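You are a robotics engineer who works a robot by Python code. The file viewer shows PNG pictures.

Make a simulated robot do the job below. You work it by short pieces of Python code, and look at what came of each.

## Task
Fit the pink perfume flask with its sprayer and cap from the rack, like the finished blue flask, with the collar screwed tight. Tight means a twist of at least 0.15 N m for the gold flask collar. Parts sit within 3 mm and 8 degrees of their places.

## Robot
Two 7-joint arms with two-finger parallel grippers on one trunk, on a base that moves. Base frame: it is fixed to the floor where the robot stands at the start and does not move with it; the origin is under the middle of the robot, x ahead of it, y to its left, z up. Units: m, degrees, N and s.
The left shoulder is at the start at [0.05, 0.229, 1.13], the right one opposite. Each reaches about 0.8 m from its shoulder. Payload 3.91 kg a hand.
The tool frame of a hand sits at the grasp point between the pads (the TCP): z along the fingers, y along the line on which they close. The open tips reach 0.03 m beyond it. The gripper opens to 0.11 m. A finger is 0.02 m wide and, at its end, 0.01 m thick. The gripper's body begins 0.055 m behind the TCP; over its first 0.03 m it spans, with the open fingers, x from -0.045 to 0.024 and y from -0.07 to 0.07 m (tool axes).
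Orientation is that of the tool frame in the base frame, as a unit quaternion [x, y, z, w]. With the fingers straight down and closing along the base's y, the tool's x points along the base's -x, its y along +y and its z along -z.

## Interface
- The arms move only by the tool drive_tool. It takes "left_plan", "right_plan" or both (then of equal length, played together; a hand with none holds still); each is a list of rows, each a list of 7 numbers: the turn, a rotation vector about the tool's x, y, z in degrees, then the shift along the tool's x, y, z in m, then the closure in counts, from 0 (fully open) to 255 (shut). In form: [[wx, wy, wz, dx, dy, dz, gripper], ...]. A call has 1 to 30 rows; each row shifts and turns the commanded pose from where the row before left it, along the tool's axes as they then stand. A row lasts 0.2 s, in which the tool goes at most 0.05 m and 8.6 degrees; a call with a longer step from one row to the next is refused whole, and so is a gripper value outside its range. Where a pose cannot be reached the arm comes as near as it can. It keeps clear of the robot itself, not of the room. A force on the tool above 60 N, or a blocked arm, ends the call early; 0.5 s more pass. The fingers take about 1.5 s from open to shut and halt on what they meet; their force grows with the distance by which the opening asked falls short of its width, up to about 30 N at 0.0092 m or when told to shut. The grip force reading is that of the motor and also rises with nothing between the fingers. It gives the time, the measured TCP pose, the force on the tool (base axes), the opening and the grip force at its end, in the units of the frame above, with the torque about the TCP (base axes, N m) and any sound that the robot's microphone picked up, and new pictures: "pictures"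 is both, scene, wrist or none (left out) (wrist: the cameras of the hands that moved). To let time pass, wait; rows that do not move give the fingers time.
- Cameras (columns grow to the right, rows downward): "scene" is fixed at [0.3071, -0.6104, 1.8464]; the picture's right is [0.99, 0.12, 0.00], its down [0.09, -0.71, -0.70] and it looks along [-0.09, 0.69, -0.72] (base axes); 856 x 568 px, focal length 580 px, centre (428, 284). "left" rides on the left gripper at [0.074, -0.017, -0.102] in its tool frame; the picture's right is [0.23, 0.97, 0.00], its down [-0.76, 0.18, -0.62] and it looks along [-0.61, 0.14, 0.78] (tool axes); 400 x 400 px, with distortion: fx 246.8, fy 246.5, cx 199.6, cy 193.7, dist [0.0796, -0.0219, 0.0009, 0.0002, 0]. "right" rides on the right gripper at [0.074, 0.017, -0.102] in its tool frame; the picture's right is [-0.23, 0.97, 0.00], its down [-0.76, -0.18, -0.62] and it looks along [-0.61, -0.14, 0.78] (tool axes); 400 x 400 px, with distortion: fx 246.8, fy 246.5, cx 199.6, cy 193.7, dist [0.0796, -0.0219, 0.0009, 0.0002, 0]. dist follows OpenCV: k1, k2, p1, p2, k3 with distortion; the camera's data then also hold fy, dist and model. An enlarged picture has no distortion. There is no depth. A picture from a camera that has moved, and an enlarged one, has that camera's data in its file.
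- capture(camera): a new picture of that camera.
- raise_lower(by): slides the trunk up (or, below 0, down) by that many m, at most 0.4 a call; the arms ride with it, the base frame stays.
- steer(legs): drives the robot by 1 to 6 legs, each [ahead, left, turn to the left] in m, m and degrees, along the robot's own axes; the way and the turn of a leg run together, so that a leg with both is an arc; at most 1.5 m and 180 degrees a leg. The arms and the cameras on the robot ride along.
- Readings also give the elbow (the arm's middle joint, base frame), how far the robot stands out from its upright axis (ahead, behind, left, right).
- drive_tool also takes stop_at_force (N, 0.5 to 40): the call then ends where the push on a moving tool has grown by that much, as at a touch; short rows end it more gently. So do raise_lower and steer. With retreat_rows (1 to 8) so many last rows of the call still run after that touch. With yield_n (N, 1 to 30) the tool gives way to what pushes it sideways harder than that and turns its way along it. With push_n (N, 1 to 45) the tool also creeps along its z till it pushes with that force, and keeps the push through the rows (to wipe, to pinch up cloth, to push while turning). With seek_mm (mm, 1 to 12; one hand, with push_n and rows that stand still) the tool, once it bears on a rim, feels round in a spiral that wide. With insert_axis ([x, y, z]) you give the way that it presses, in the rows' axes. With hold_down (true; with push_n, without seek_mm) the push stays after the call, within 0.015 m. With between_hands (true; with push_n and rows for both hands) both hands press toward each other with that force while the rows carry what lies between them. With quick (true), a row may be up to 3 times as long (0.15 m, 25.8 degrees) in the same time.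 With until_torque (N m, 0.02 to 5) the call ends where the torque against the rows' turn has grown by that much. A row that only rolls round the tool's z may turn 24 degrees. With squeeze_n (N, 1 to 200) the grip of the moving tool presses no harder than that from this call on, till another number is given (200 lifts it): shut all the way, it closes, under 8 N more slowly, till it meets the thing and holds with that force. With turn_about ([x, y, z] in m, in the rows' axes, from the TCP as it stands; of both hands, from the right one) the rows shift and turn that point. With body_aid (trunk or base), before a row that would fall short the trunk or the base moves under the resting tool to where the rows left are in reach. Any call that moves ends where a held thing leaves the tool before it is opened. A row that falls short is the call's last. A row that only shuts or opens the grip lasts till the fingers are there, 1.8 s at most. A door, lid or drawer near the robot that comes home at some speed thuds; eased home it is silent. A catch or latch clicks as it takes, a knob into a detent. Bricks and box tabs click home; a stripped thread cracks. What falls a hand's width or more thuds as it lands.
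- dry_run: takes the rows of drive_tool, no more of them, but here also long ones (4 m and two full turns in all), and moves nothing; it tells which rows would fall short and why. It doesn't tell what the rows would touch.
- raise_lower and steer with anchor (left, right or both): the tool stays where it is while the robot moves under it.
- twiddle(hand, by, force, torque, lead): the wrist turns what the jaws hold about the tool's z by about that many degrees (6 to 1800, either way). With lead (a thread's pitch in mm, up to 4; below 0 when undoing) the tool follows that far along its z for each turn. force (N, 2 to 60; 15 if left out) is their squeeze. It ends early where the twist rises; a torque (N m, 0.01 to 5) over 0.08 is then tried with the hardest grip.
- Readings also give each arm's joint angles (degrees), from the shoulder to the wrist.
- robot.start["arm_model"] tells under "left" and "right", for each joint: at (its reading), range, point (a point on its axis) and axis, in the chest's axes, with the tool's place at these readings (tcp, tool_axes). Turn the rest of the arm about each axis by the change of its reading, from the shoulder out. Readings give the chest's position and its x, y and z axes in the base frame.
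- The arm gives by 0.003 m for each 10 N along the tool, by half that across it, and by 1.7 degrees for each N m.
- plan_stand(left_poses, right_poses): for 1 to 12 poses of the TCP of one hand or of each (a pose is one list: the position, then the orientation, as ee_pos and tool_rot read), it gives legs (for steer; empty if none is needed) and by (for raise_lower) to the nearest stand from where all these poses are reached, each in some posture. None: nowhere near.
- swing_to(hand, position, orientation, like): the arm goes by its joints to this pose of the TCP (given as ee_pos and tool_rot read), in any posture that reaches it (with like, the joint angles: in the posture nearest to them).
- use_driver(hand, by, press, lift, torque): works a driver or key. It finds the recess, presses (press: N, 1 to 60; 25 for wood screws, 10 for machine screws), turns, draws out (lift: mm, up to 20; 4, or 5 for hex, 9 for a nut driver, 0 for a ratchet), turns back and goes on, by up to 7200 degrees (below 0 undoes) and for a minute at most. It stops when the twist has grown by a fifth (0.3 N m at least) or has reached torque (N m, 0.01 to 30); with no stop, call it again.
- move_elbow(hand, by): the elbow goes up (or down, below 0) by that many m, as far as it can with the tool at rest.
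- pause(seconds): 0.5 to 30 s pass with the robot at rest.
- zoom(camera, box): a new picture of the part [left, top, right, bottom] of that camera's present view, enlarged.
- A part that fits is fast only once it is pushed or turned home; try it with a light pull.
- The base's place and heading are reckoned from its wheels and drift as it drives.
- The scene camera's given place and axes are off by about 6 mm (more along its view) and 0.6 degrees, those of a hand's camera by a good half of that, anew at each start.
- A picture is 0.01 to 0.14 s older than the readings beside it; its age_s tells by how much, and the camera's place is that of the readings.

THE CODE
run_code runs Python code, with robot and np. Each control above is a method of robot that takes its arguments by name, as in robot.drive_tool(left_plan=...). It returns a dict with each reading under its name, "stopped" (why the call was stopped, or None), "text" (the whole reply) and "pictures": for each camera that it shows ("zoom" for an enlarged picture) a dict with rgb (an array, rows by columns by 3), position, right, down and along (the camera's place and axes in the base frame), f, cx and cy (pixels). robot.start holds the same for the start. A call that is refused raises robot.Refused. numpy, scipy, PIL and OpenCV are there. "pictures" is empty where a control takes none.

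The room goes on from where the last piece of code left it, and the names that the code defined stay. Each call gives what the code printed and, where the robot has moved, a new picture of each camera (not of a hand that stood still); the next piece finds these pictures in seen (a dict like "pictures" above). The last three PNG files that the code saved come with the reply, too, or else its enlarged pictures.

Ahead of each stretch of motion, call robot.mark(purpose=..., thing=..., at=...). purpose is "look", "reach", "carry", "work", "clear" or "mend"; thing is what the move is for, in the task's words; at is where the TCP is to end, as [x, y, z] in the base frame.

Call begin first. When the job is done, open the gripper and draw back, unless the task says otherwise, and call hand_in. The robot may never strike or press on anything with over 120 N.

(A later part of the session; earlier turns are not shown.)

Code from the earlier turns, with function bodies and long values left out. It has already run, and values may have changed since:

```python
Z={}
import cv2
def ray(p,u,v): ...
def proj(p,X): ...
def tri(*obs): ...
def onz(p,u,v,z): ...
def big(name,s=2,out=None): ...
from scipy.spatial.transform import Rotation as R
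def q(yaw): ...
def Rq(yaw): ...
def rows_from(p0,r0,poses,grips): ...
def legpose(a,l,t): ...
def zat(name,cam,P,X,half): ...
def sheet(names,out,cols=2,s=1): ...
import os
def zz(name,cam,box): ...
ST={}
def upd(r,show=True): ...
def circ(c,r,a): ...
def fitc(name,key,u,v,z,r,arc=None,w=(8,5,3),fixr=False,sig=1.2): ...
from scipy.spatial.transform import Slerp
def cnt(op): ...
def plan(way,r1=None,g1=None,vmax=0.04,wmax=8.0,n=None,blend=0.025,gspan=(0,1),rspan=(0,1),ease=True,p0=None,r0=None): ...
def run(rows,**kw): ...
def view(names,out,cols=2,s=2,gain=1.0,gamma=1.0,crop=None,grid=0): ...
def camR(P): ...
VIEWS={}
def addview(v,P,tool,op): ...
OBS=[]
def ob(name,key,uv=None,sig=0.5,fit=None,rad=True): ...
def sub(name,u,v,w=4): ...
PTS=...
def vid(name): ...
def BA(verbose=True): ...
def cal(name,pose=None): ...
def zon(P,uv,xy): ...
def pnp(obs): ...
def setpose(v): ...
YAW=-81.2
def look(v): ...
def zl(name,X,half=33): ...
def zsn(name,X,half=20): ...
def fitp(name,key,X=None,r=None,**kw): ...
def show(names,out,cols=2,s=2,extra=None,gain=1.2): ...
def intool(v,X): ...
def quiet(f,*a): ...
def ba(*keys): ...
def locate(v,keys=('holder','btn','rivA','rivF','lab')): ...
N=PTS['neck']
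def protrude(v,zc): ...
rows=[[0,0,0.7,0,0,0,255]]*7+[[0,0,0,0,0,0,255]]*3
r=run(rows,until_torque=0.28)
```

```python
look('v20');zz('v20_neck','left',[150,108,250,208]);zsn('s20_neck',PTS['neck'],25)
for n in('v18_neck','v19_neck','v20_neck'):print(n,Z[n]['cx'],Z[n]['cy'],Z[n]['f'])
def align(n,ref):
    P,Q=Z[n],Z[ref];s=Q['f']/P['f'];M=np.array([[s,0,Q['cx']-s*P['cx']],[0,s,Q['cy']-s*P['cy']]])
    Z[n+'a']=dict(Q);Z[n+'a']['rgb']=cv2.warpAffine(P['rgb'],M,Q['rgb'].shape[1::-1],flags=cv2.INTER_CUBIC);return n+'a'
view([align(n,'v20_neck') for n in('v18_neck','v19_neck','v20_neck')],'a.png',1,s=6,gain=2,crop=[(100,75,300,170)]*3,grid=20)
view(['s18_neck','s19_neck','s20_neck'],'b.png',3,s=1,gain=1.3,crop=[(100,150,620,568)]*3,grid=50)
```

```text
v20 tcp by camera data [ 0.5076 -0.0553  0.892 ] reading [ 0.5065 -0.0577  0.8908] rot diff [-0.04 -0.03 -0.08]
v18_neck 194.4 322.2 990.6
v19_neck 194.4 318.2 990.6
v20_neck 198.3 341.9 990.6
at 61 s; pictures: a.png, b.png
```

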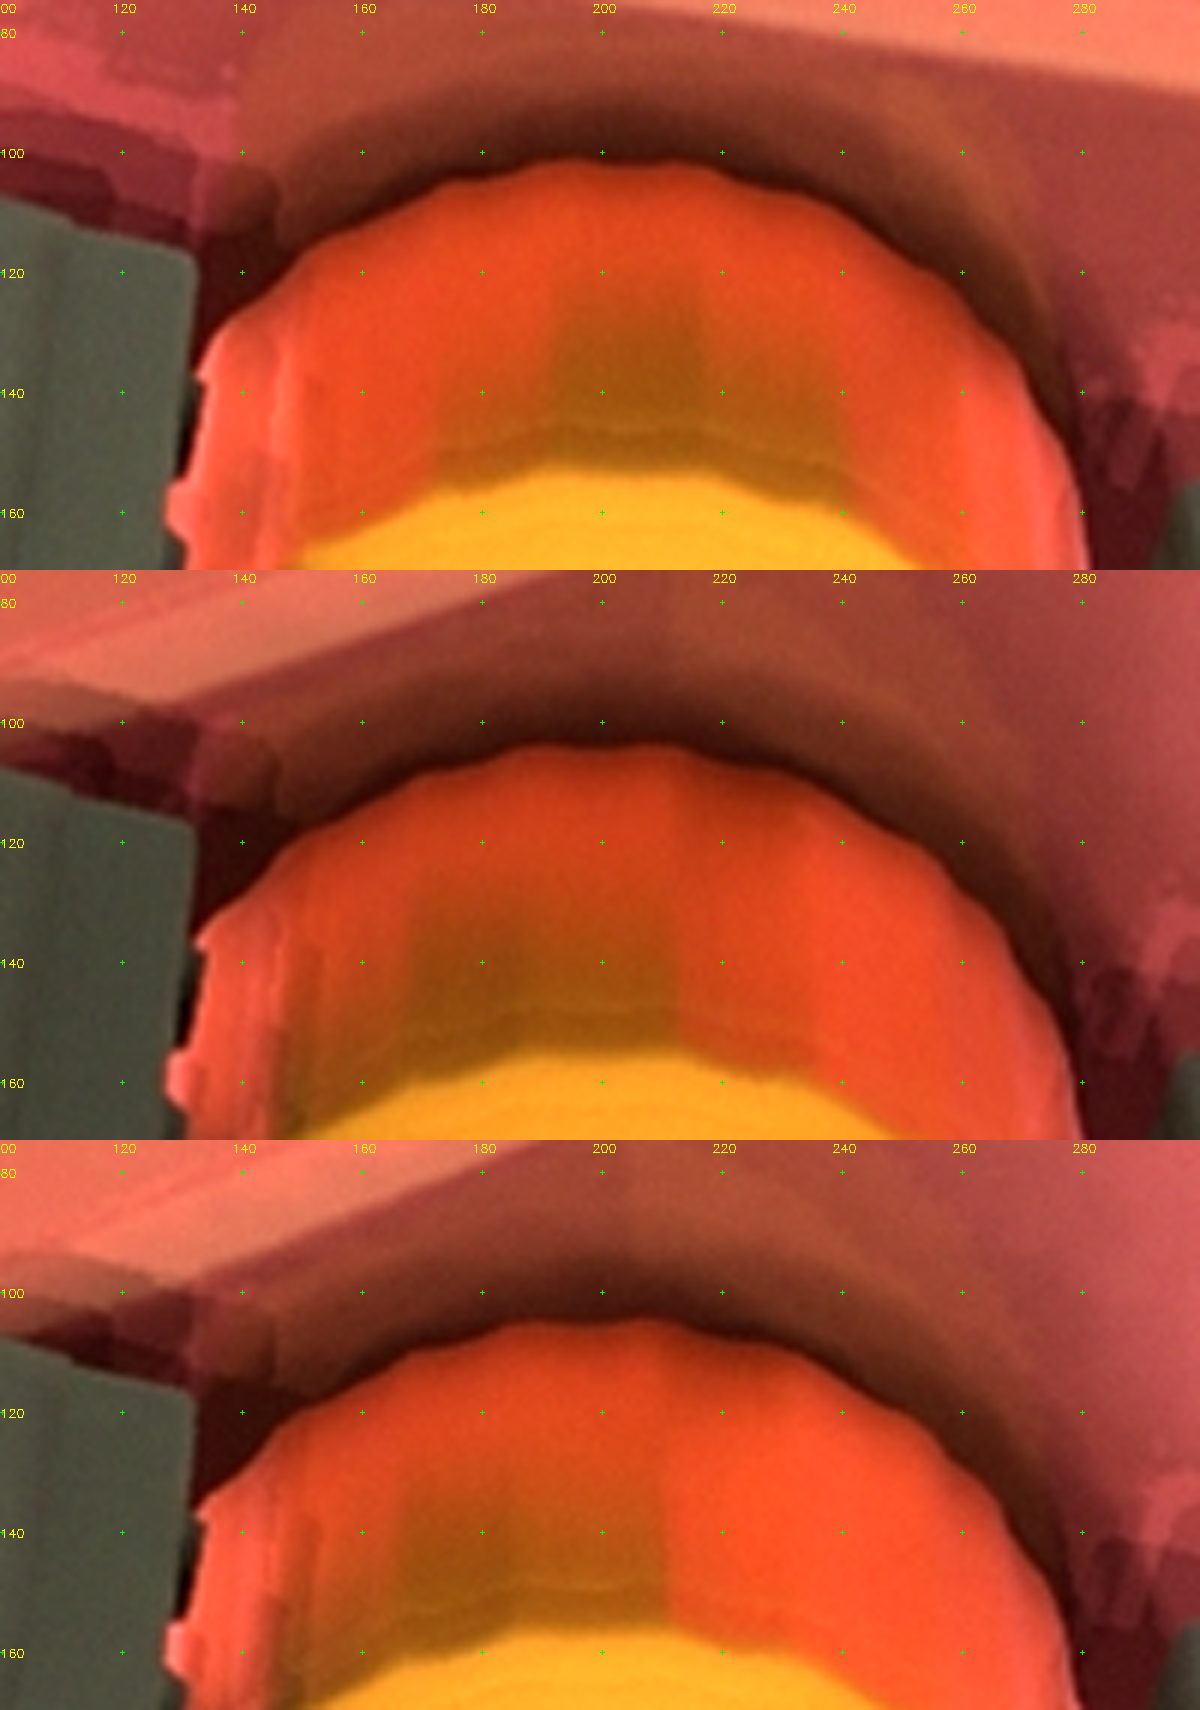

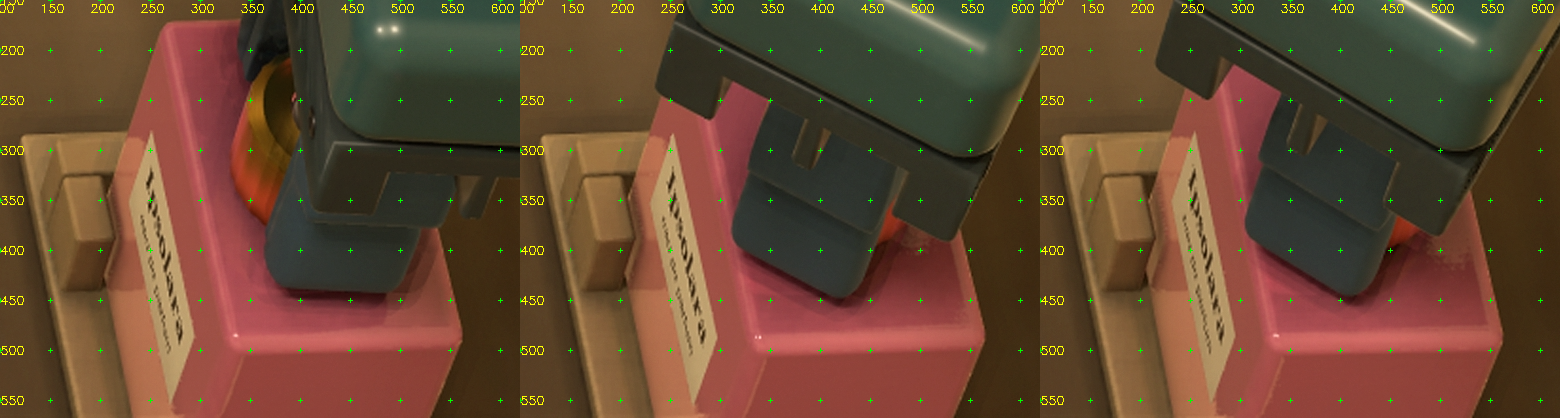

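```python
for f in('a.png','b.png'):os.remove(f)
r=run([[0,0,0,0,0,0,255]]*3,squeeze_n=200)
base=r['left_torque'][2]
grow=round(0.27-max(base,0),2);print('grow',grow)
r=run([[0,0,1.5,0,0,0,255]]*24+[[0,0,0,0,0,0,255]]*2,until_torque=grow)
look('v21');zz('v21_neck','left',[150,108,250,208]);zsn('s21_neck',PTS['neck'],25)
view([align(n,'v20_neck') for n in('v20_neck','v21_neck')],'a.png',1,s=6,gain=2,crop=[(100,75,300,170)]*3,grid=20)
```

```text
t 61.5 stopped None p [ 0.5065 -0.0577  0.8908] rpy [  0.05   0.25 150.09] F [-0.5, -0.7, -0.2] T [-0.02, 0.0, 0.15] open 0.0245 gf 29.1 j [69.2, 50.9, -76.0, 121.0, 77.5, -94.4, -114.3]
left joints allow a turn about the tool's z of: [60.0, -290.0]
grow 0.12
t 62.4 stopped stopped in row 2 (left hand): the torque grew by the amount asked; the commanded pose is now the measured one p [ 0.5066 -0.0577  0.8908] rpy [  0.08   0.14 149.62] F [0.1, 0.7, 0.1] T [-0.01, 0.02, 0.02] open 0.0245 gf 29.4 j [69.2, 50.9, -76.0, 121.0, 77.5, -94.5, -114.8]
left joints allow a turn about the tool's z of: [50.0, -290.0]
stopped in row 2 (left hand): the torque grew by the amount asked; the commanded pose is now the measured one
v21 tcp by camera data [ 0.5072 -0.0551  0.8909] reading [ 0.5066 -0.0577  0.8908] rot diff [-0.04  0.04 -0.13]
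at 62 s; pictures: scene, a.png
```

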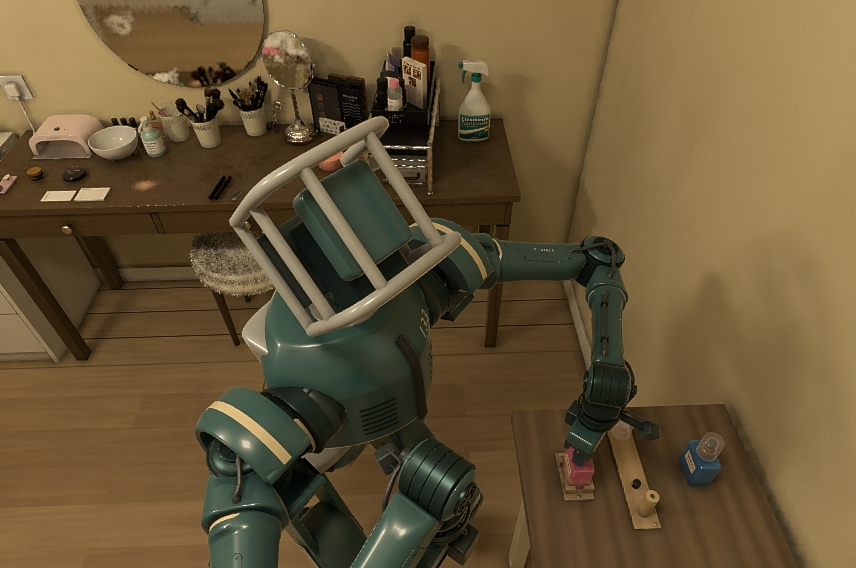

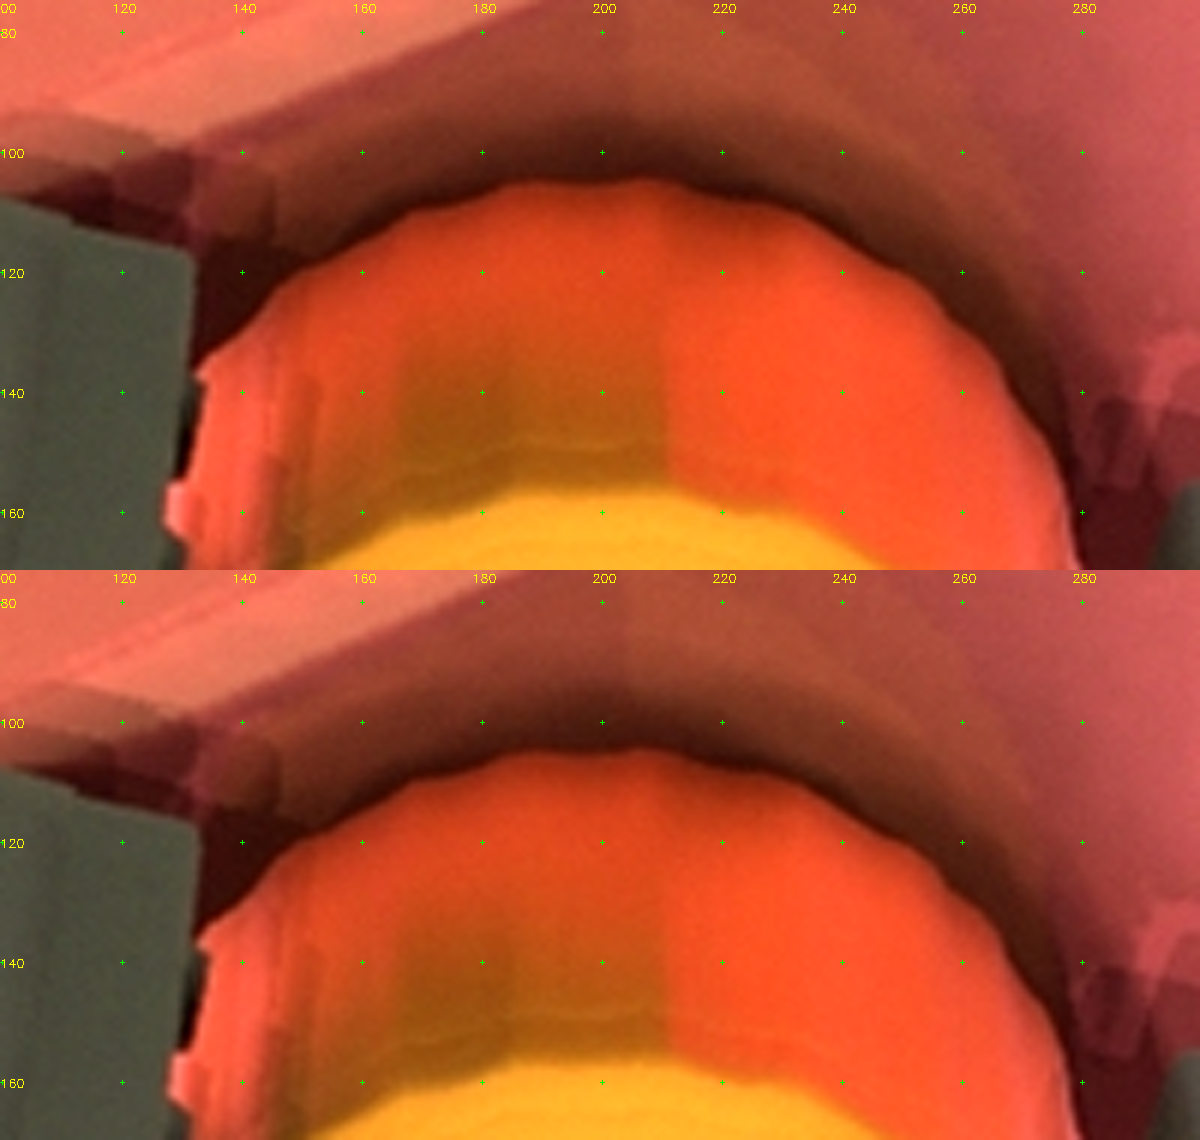

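```python
os.remove('a.png')
r=run([[0,0,0.6,0,0,0,255]]*5+[[0,0,0,0,0,0,255]]*4,until_torque=0.42)
look('v22');zz('v22_neck','left',[150,108,250,208])
view([align(n,'v20_neck') for n in('v21_neck','v22_neck')],'a.png',1,s=6,gain=2,crop=[(100,75,300,170)]*3,grid=20)
```

```text
t 64.6 stopped None p [ 0.5065 -0.0577  0.8907] rpy [  0.08   0.14 146.76] F [0.1, -0.5, -1.0] T [-0.04, 0.01, 0.1] open 0.0245 gf 29.6 j [69.2, 50.9, -76.1, 121.0, 77.6, -94.4, -117.6]
left joints allow a turn about the tool's z of: [50.0, -290.0]
v22 tcp by camera data [ 0.5066 -0.0549  0.891 ] reading [ 0.5065 -0.0577  0.8907] rot diff [-0.03  0.02  0.06]
at 65 s; pictures: scene, a.png
```

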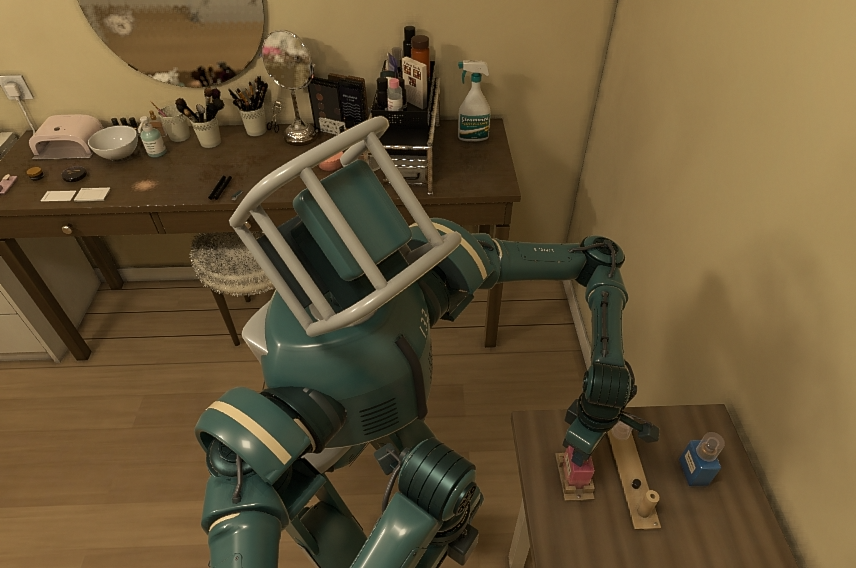

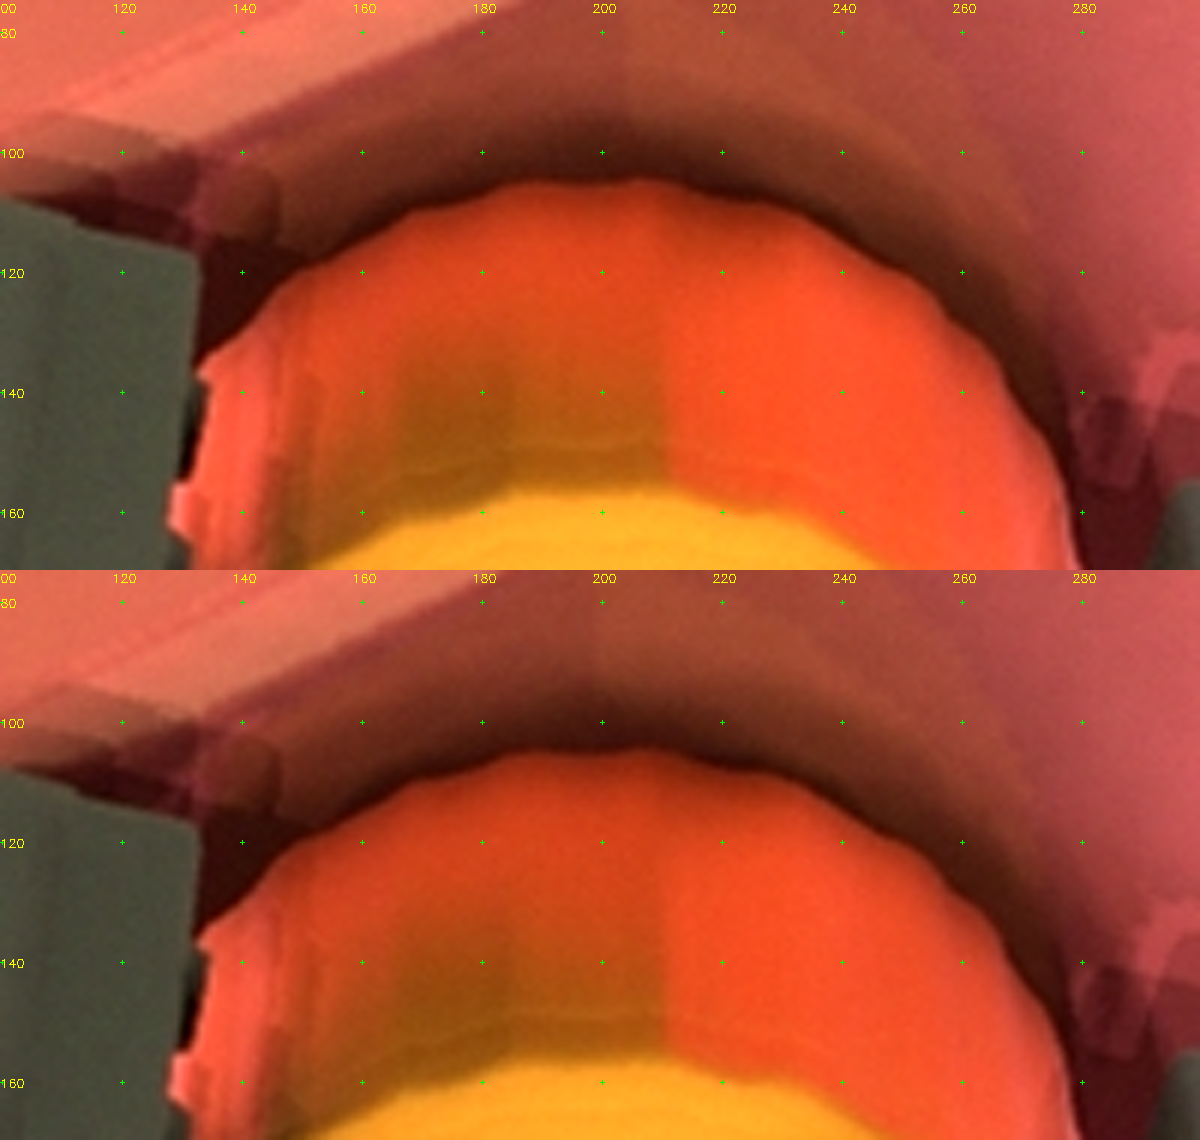

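```python
os.remove('a.png')
robot.mark(purpose='clear',thing='gold collar',at=[0.5066,-0.057,0.891])
r=run([[0,0,0,0,0,0,cnt(0.036)]])
def sm(t,a,b):
    x=np.clip((t-a)/(b-a),0,1);return 3*x*x-2*x**3
def trap(t,a,b,e=2.5):
    tt=np.linspace(a,b,400);v=np.minimum(1,np.minimum(tt-a,b-tt)/e);s=np.cumsum(v);s=(s-s[0])/(s[-1]-s[0]);return float(np.interp(t,tt,s))
p0=np.array([0.5066,-0.0568,0.8909]);r0=ST['r'];ST['p']=p0;B=PTS['btn'];tgt=np.array([B[0],B[1],0.838])
sl=Slerp([0,1],R.concatenate([r0,Rq(YAW)]));poses=[]
for t in range(1,24):
    xy=p0[:2]+(tgt[:2]-p0[:2])*sm(t,4,17);z=p0[2]+(0.94-p0[2])*sm(t,0,5.5)+(tgt[2]-0.94)*sm(t,13,23)
    poses.append(([xy[0],xy[1],z],sl(trap(t,0,18.5))))
gs=[round(cnt(0.036)+(cnt(0.03)-cnt(0.036))*sm(t,8,18)) for t in range(1,24)]
rows=rows_from(p0,r0,poses,gs);print(np.abs(np.array(rows)[:,2]).max(),robot.dry_run(left_plan=rows)['text'])
for t in(4,5,6,7,15,17,18,19):print(t,np.round(poses[t-1][0],4))
robot.mark(purpose='reach',thing='black spray button in the rack',at=tgt.tolist())
r=run(rows)
look('v23');zl('v23_btn',PTS['btn'],45);zsn('s23_btn',PTS['btn']+[0,0,0.005],25);zsn('s23_neck',PTS['neck'],25)
view(['v23_btn'],'a.png',1,s=2,gain=1.3,grid=50);view(['s23_btn','s23_neck'],'b.png',2,s=1,gain=1.3,grid=50)
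```

```text
t 65.2 stopped None p [ 0.5065 -0.0577  0.8907] rpy [  0.11   0.03 146.39] F [0.7, 0.6, 0.9] T [0.0, 0.01, -0.03] open 0.0353 gf 0.1 j [69.3, 50.9, -76.1, 121.0, 77.6, -94.4, -117.9]
left joints allow a turn about the tool's z of: [50.0, -290.0]
8.275473275164275 every row is in reach
4 [ 0.5066 -0.0568  0.931 ]
5 [ 0.5085 -0.0569  0.9389]
6 [ 0.5138 -0.0573  0.94  ]
7 [ 0.5218 -0.0578  0.94  ]
15 [ 0.6121 -0.064   0.9294]
17 [ 0.6192 -0.0645  0.9041]
18 [ 0.6192 -0.0645  0.889 ]
19 [ 0.6192 -0.0645  0.8739]
t 70.1 stopped None p [ 0.6207 -0.0631  0.8385] rpy [ -0.07   0.09 -81.4 ] F [0.4, 0.2, 0.5] T [0.01, 0.01, 0.03] open 0.0305 gf 0.0 j [63.9, 45.2, -72.2, 94.0, 71.9, -90.2, -7.7]
left joints allow a turn about the tool's z of: [160.0, -190.0]
v23 tcp by camera data [ 0.621  -0.0649  0.8378] reading [ 0.6207 -0.0631  0.8385] rot diff [ 0.07 -0.02 -0.07]
at 70 s; pictures: scene, left, a.png, b.png
```

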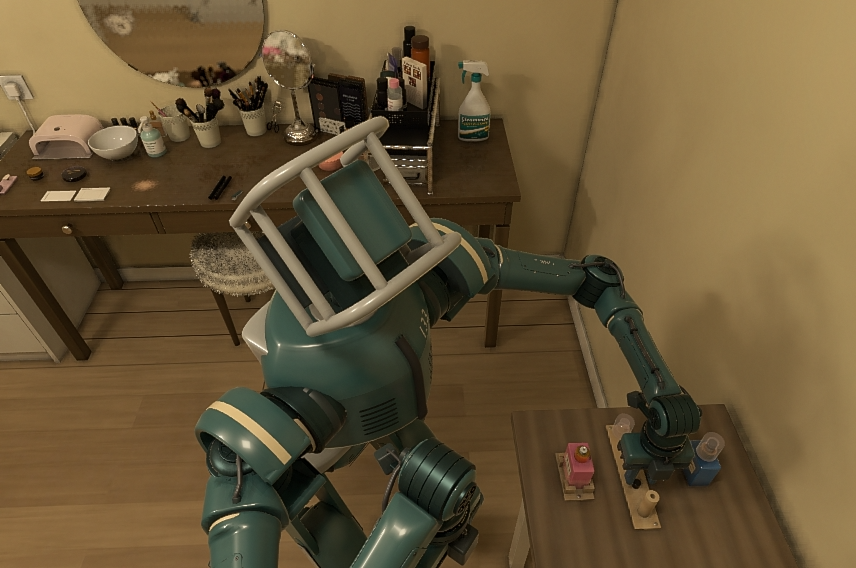

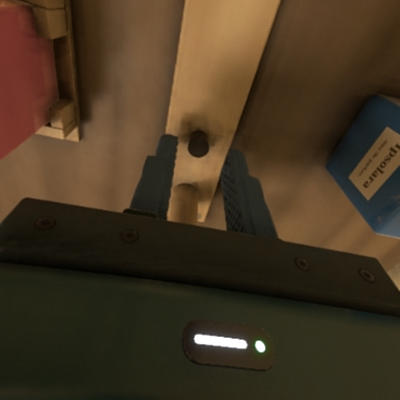

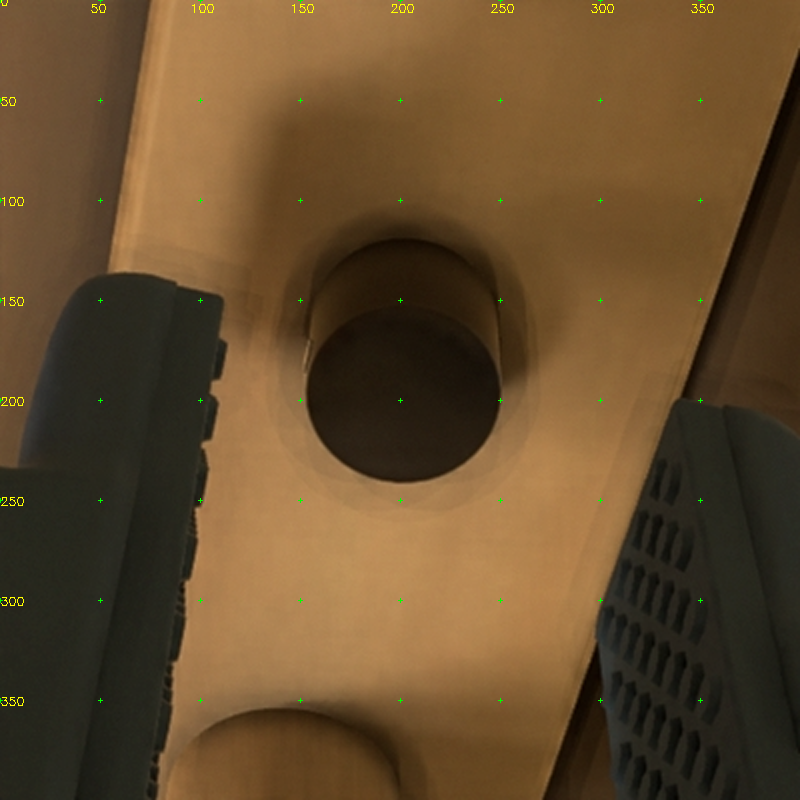

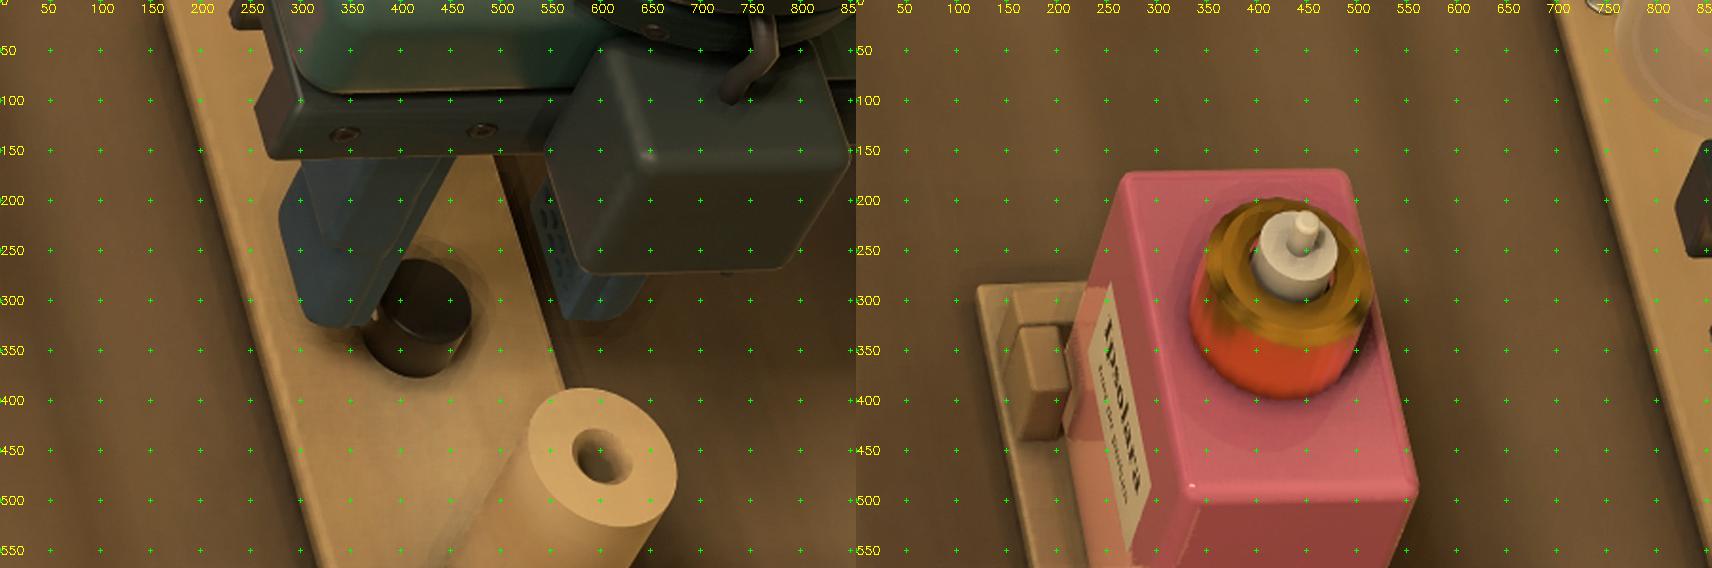

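```python
for v in ['v%d'%i for i in range(13,23)]: VIEWS.pop(v,None)
OBS[:]=[o for o in OBS if not o[0].startswith('v13')]
fitp('v23_btn','btn',r=0.0075,arc=(180,100),w=(8,4,3));ob('v23_btn','btn',sig=1,rad=False)
zl('v23_blue',(PTS['labtI']+PTS['labba'])/2,42)
for k in('labbI','labtI','labta','labba'):
    u=proj(cal('v23_blue'),PTS[k]);g=cv2.cvtColor(Z['v23_blue']['rgb'],cv2.COLOR_RGB2GRAY)
    m=np.zeros_like(g);cv2.circle(m,(int(u[0]),int(u[1])),12,255,-1);c=cv2.goodFeaturesToTrack(g,1,0.01,3,mask=m,blockSize=5)
    if c is not None and 8<u.min() and u.max()<392: s_=sub('v23_blue',*c[0,0]);print(k,u,s_);ob('v23_blue',k,s_,sig=0.8)
ob('s23_btn','F-+',(567,320),2);ob('s23_btn','F--',(361,324),2)
ba('v23','btn');print('button in tool',intool('v23',PTS['btn']))
G2=fitp('s23_neck','hs',X=[N[0],N[1],0.8824],r=0.006,arc=[(0,100),(140,12),(220,12)],w=(6,3));G1=fitp('s23_neck','topface',X=[G2['c'][0],G2['c'][1],0.8763],r=0.011,arc=(0,90),w=(4,3))
print('collar top z',zon(cal('s23_neck'),G1['uv'],G2['c']))
show(['v23_btn','v23_blue'],'a.png',2);show(['s23_neck'],'b.png',1,s=2)
```

```text
v23_btn btn uv [201.1 198.3] c [ 0.6195 -0.0642  0.7977] d 14.68mm med res 0.01 67 67
labbI [333.4587  24.6096] [330.6859  26.3792]
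labta [251.632 373.055] [248.5979 372.4481]
labba [161.424  263.4618] [159.4933 263.626 ]
cost 50.9 n 408 144
v23 [ 0.6205 -0.0639  0.8387] [ -0.05   0.11 -81.41]
btn [ 0.6193 -0.0646  0.7975] sd mm [0.23 0.23 0.35] 
s9_collar F-- [-2.7  0.2] None
s12_neck F++ [-2.3  1.7] None
s23_btn F-+ [-3.  -0.8] None
s23_btn F-- [4.9 0.5] None
button in tool [-0.0006 -0.0013  0.0412]
s23_neck hs uv [442.4 245.3] c [ 0.5065 -0.0573  0.8824] d 11.99mm med res 0.03 83 83
s23_neck topface uv [435.3 264.9] c [ 0.5065 -0.0574  0.8763] d 22.01mm med res 0.01 57 60
collar top z (np.float64(0.8762), 0.0)
at 70 s; pictures: a.png, b.png
```

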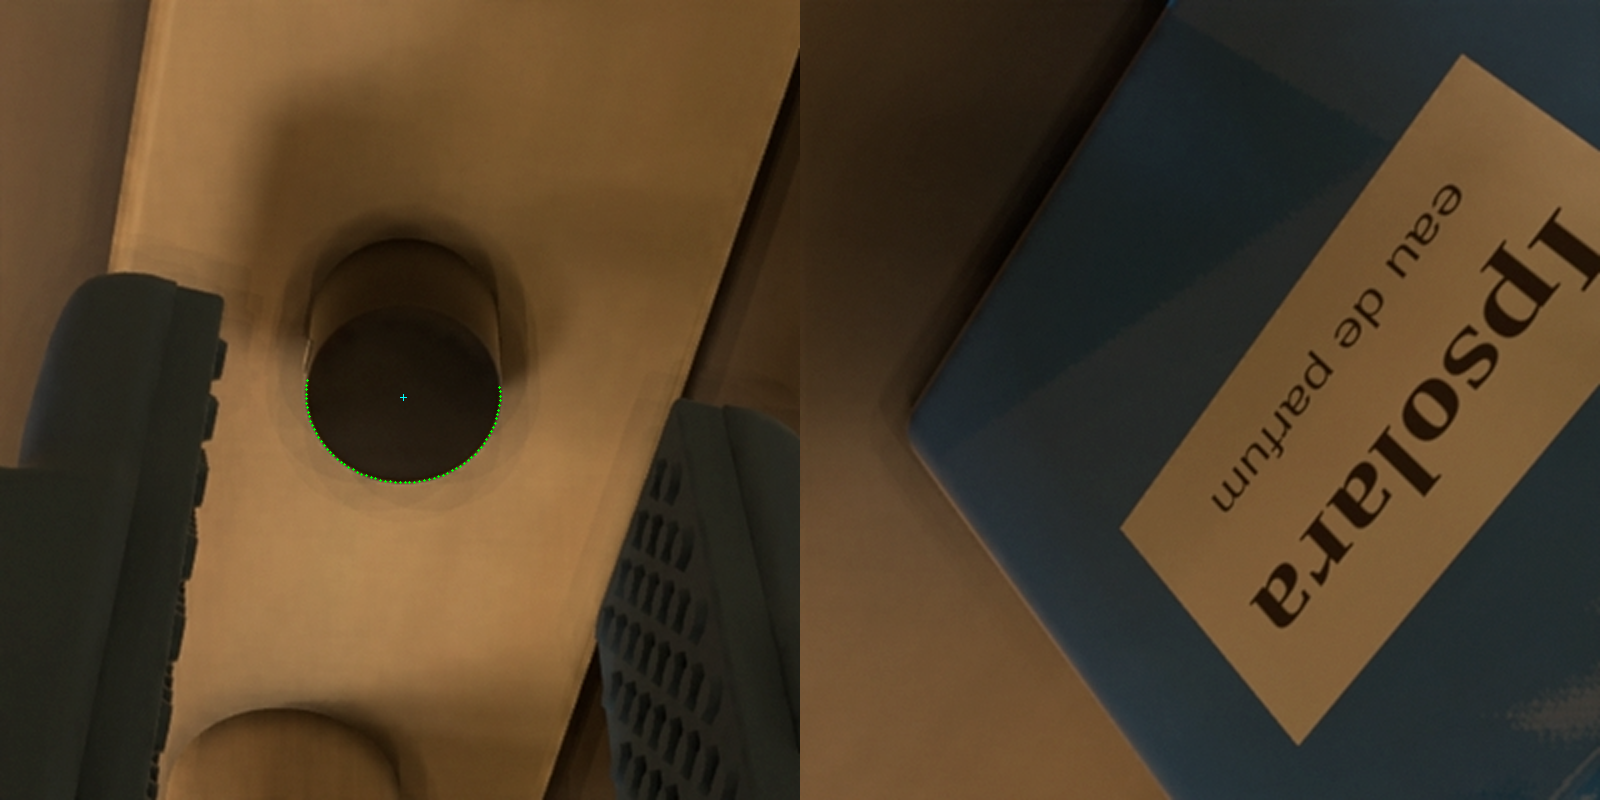

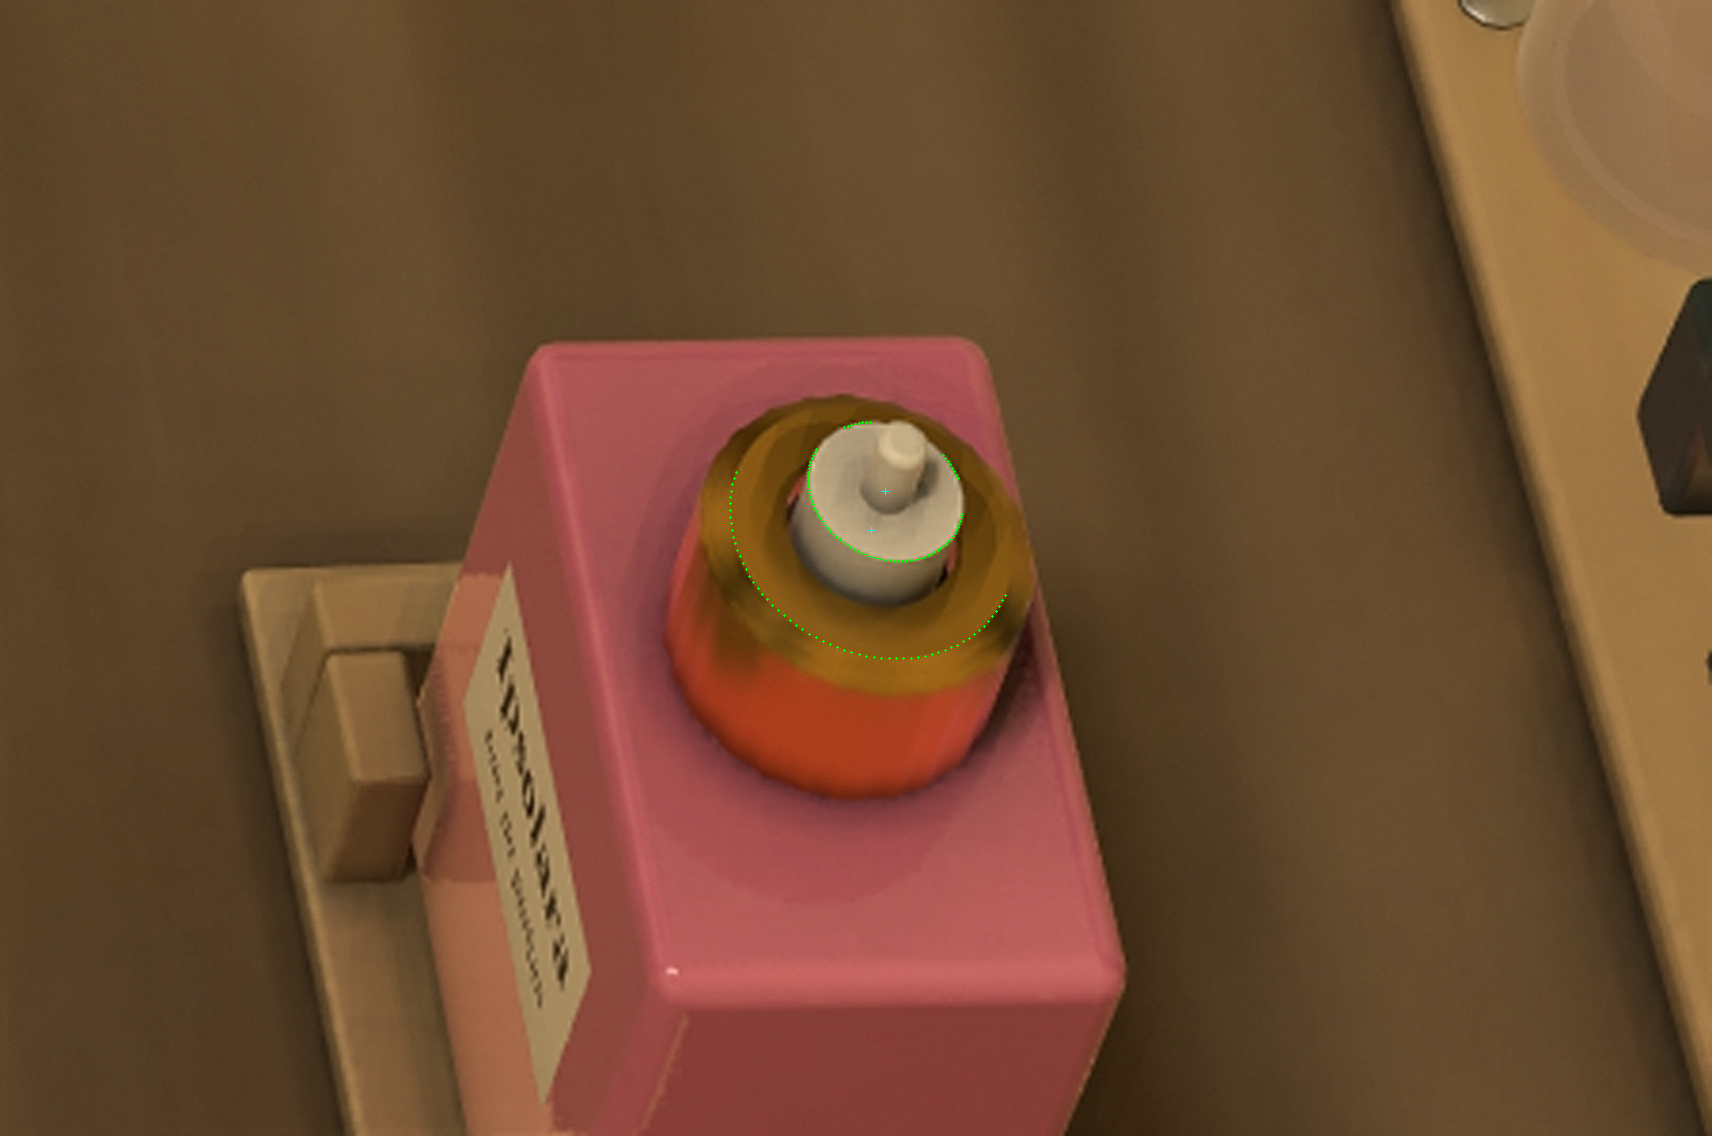

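```python
for f in('a.png','b.png'):os.remove(f)
OBS[:]=[o for o in OBS if o[0]!='s23_btn']
setpose('v23');B=PTS['btn'].copy();tgt=[B[0],B[1],0.8176]
rows=plan([[B[0],B[1],0.830],tgt],Rq(YAW),cnt(0.025),n=4,blend=0.005)+[[0,0,0,0,0,0,cnt(0.024)],[0,0,0,0,0,0,255]]
robot.mark(purpose='reach',thing='black spray button in the rack',at=tgt)
r=run(rows,squeeze_n=30)
look('v24');zl('v24_btn',PTS['btn'],45);zsn('s24_btn',PTS['btn']+[0,0,0.005],25)
view(['v24_btn'],'a.png',1,s=2,gain=1.8,grid=50);view(['s24_btn'],'b.png',1,s=1,gain=1.5,grid=50)
```

```text
t 72.1 stopped None p [ 0.6192 -0.0645  0.8173] rpy [ -0.03  -0.32 -80.92] F [-0.6, 0.2, 0.1] T [-0.01, 0.02, -0.01] open 0.014 gf 30.0 j [61.8, 44.7, -72.8, 93.0, 70.3, -87.5, -7.6]
left joints allow a turn about the tool's z of: [160.0, -200.0]
v24 tcp by camera data [ 0.618  -0.0648  0.8163] reading [ 0.6192 -0.0645  0.8173] rot diff [-0.    0.06 -0.02]
at 72 s; pictures: scene, left, a.png, b.png
```

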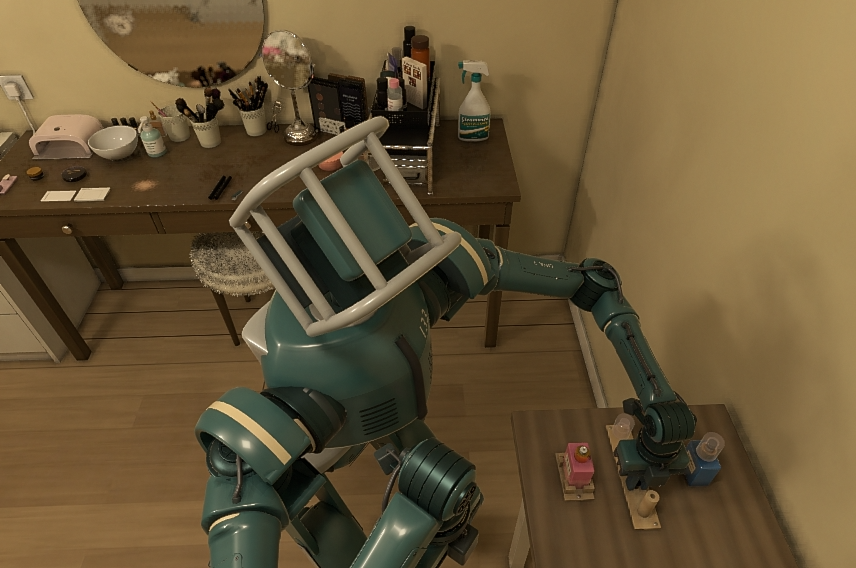

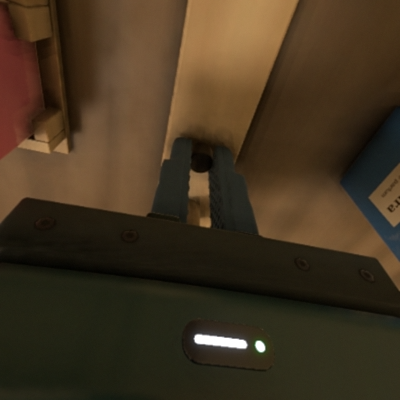

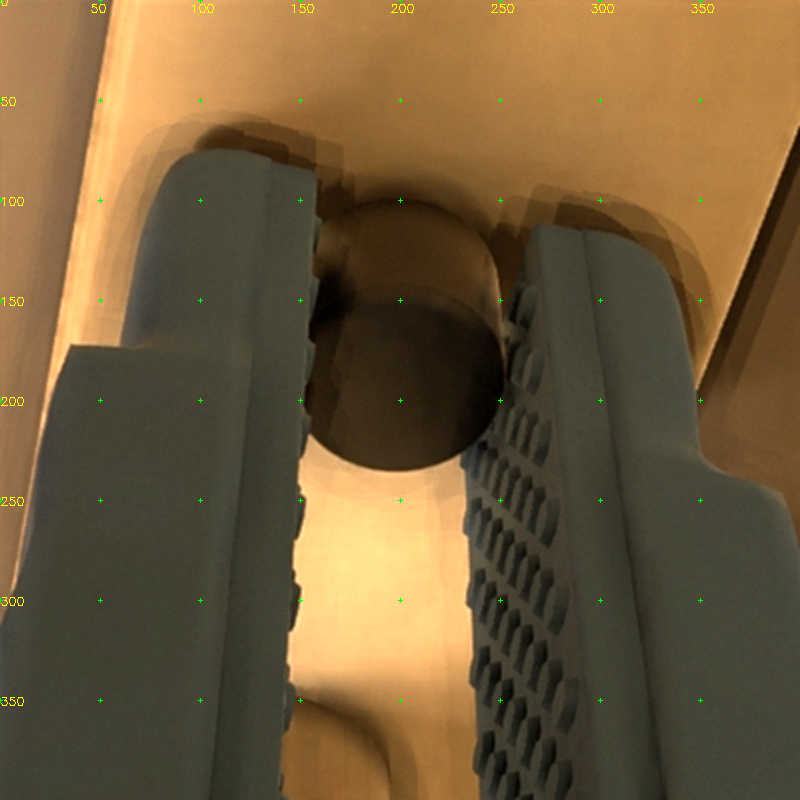

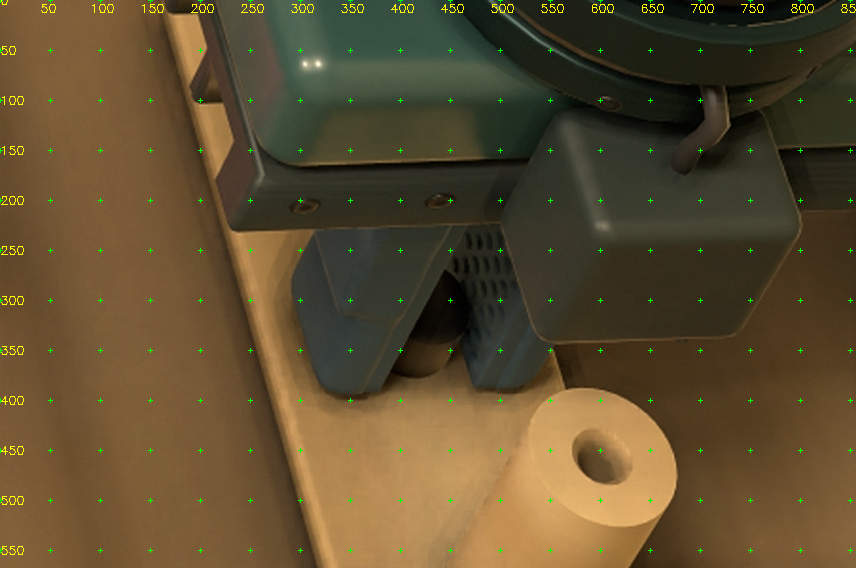

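```python
for f in('a.png','b.png'):os.remove(f)
ST['p']=np.array([0.6189,-0.0646,0.8170]);ST['r']=R.from_euler('xyz',[-0.03,-0.1,-81.0],degrees=True)*R.from_quat([0,1,0,0])
STEM=np.array([0.5065,-0.0573,0.8895]);tgt=[STEM[0],STEM[1],0.934];YAW=-81.6
rows=plan([[0.6189,-0.0646,0.945],[0.53,-0.0588,0.945],tgt],Rq(YAW),255,vmax=0.035,blend=0.04)
print(len(rows),robot.dry_run(left_plan=rows)['text'])
robot.mark(purpose='carry',thing='black spray button to the pump stem',at=tgt)
r=run(rows)
look('v25');zl('v25_neck',STEM,45);zsn('s25_neck',STEM,22)
view(['v25_neck'],'a.png',1,s=3,gain=1.6,grid=50);view(['s25_neck'],'b.png',1,s=2,gain=1.5,grid=50)
```

```text
9 every row is in reach
t 74.3 stopped None p [ 0.5075 -0.0575  0.9338] rpy [  0.09   0.07 -81.4 ] F [-0.5, 0.3, 0.5] T [0.0, -0.04, 0.01] open 0.014 gf 29.8 j [68.1, 49.2, -66.7, 121.8, 81.1, -102.9, 15.0]
left joints allow a turn about the tool's z of: [180.0, -160.0]
v25 tcp by camera data [ 0.5071 -0.0578  0.9349] reading [ 0.5075 -0.0575  0.9338] rot diff [-0.17 -0.06 -0.02]
at 74 s; pictures: scene, left, a.png, b.png
```

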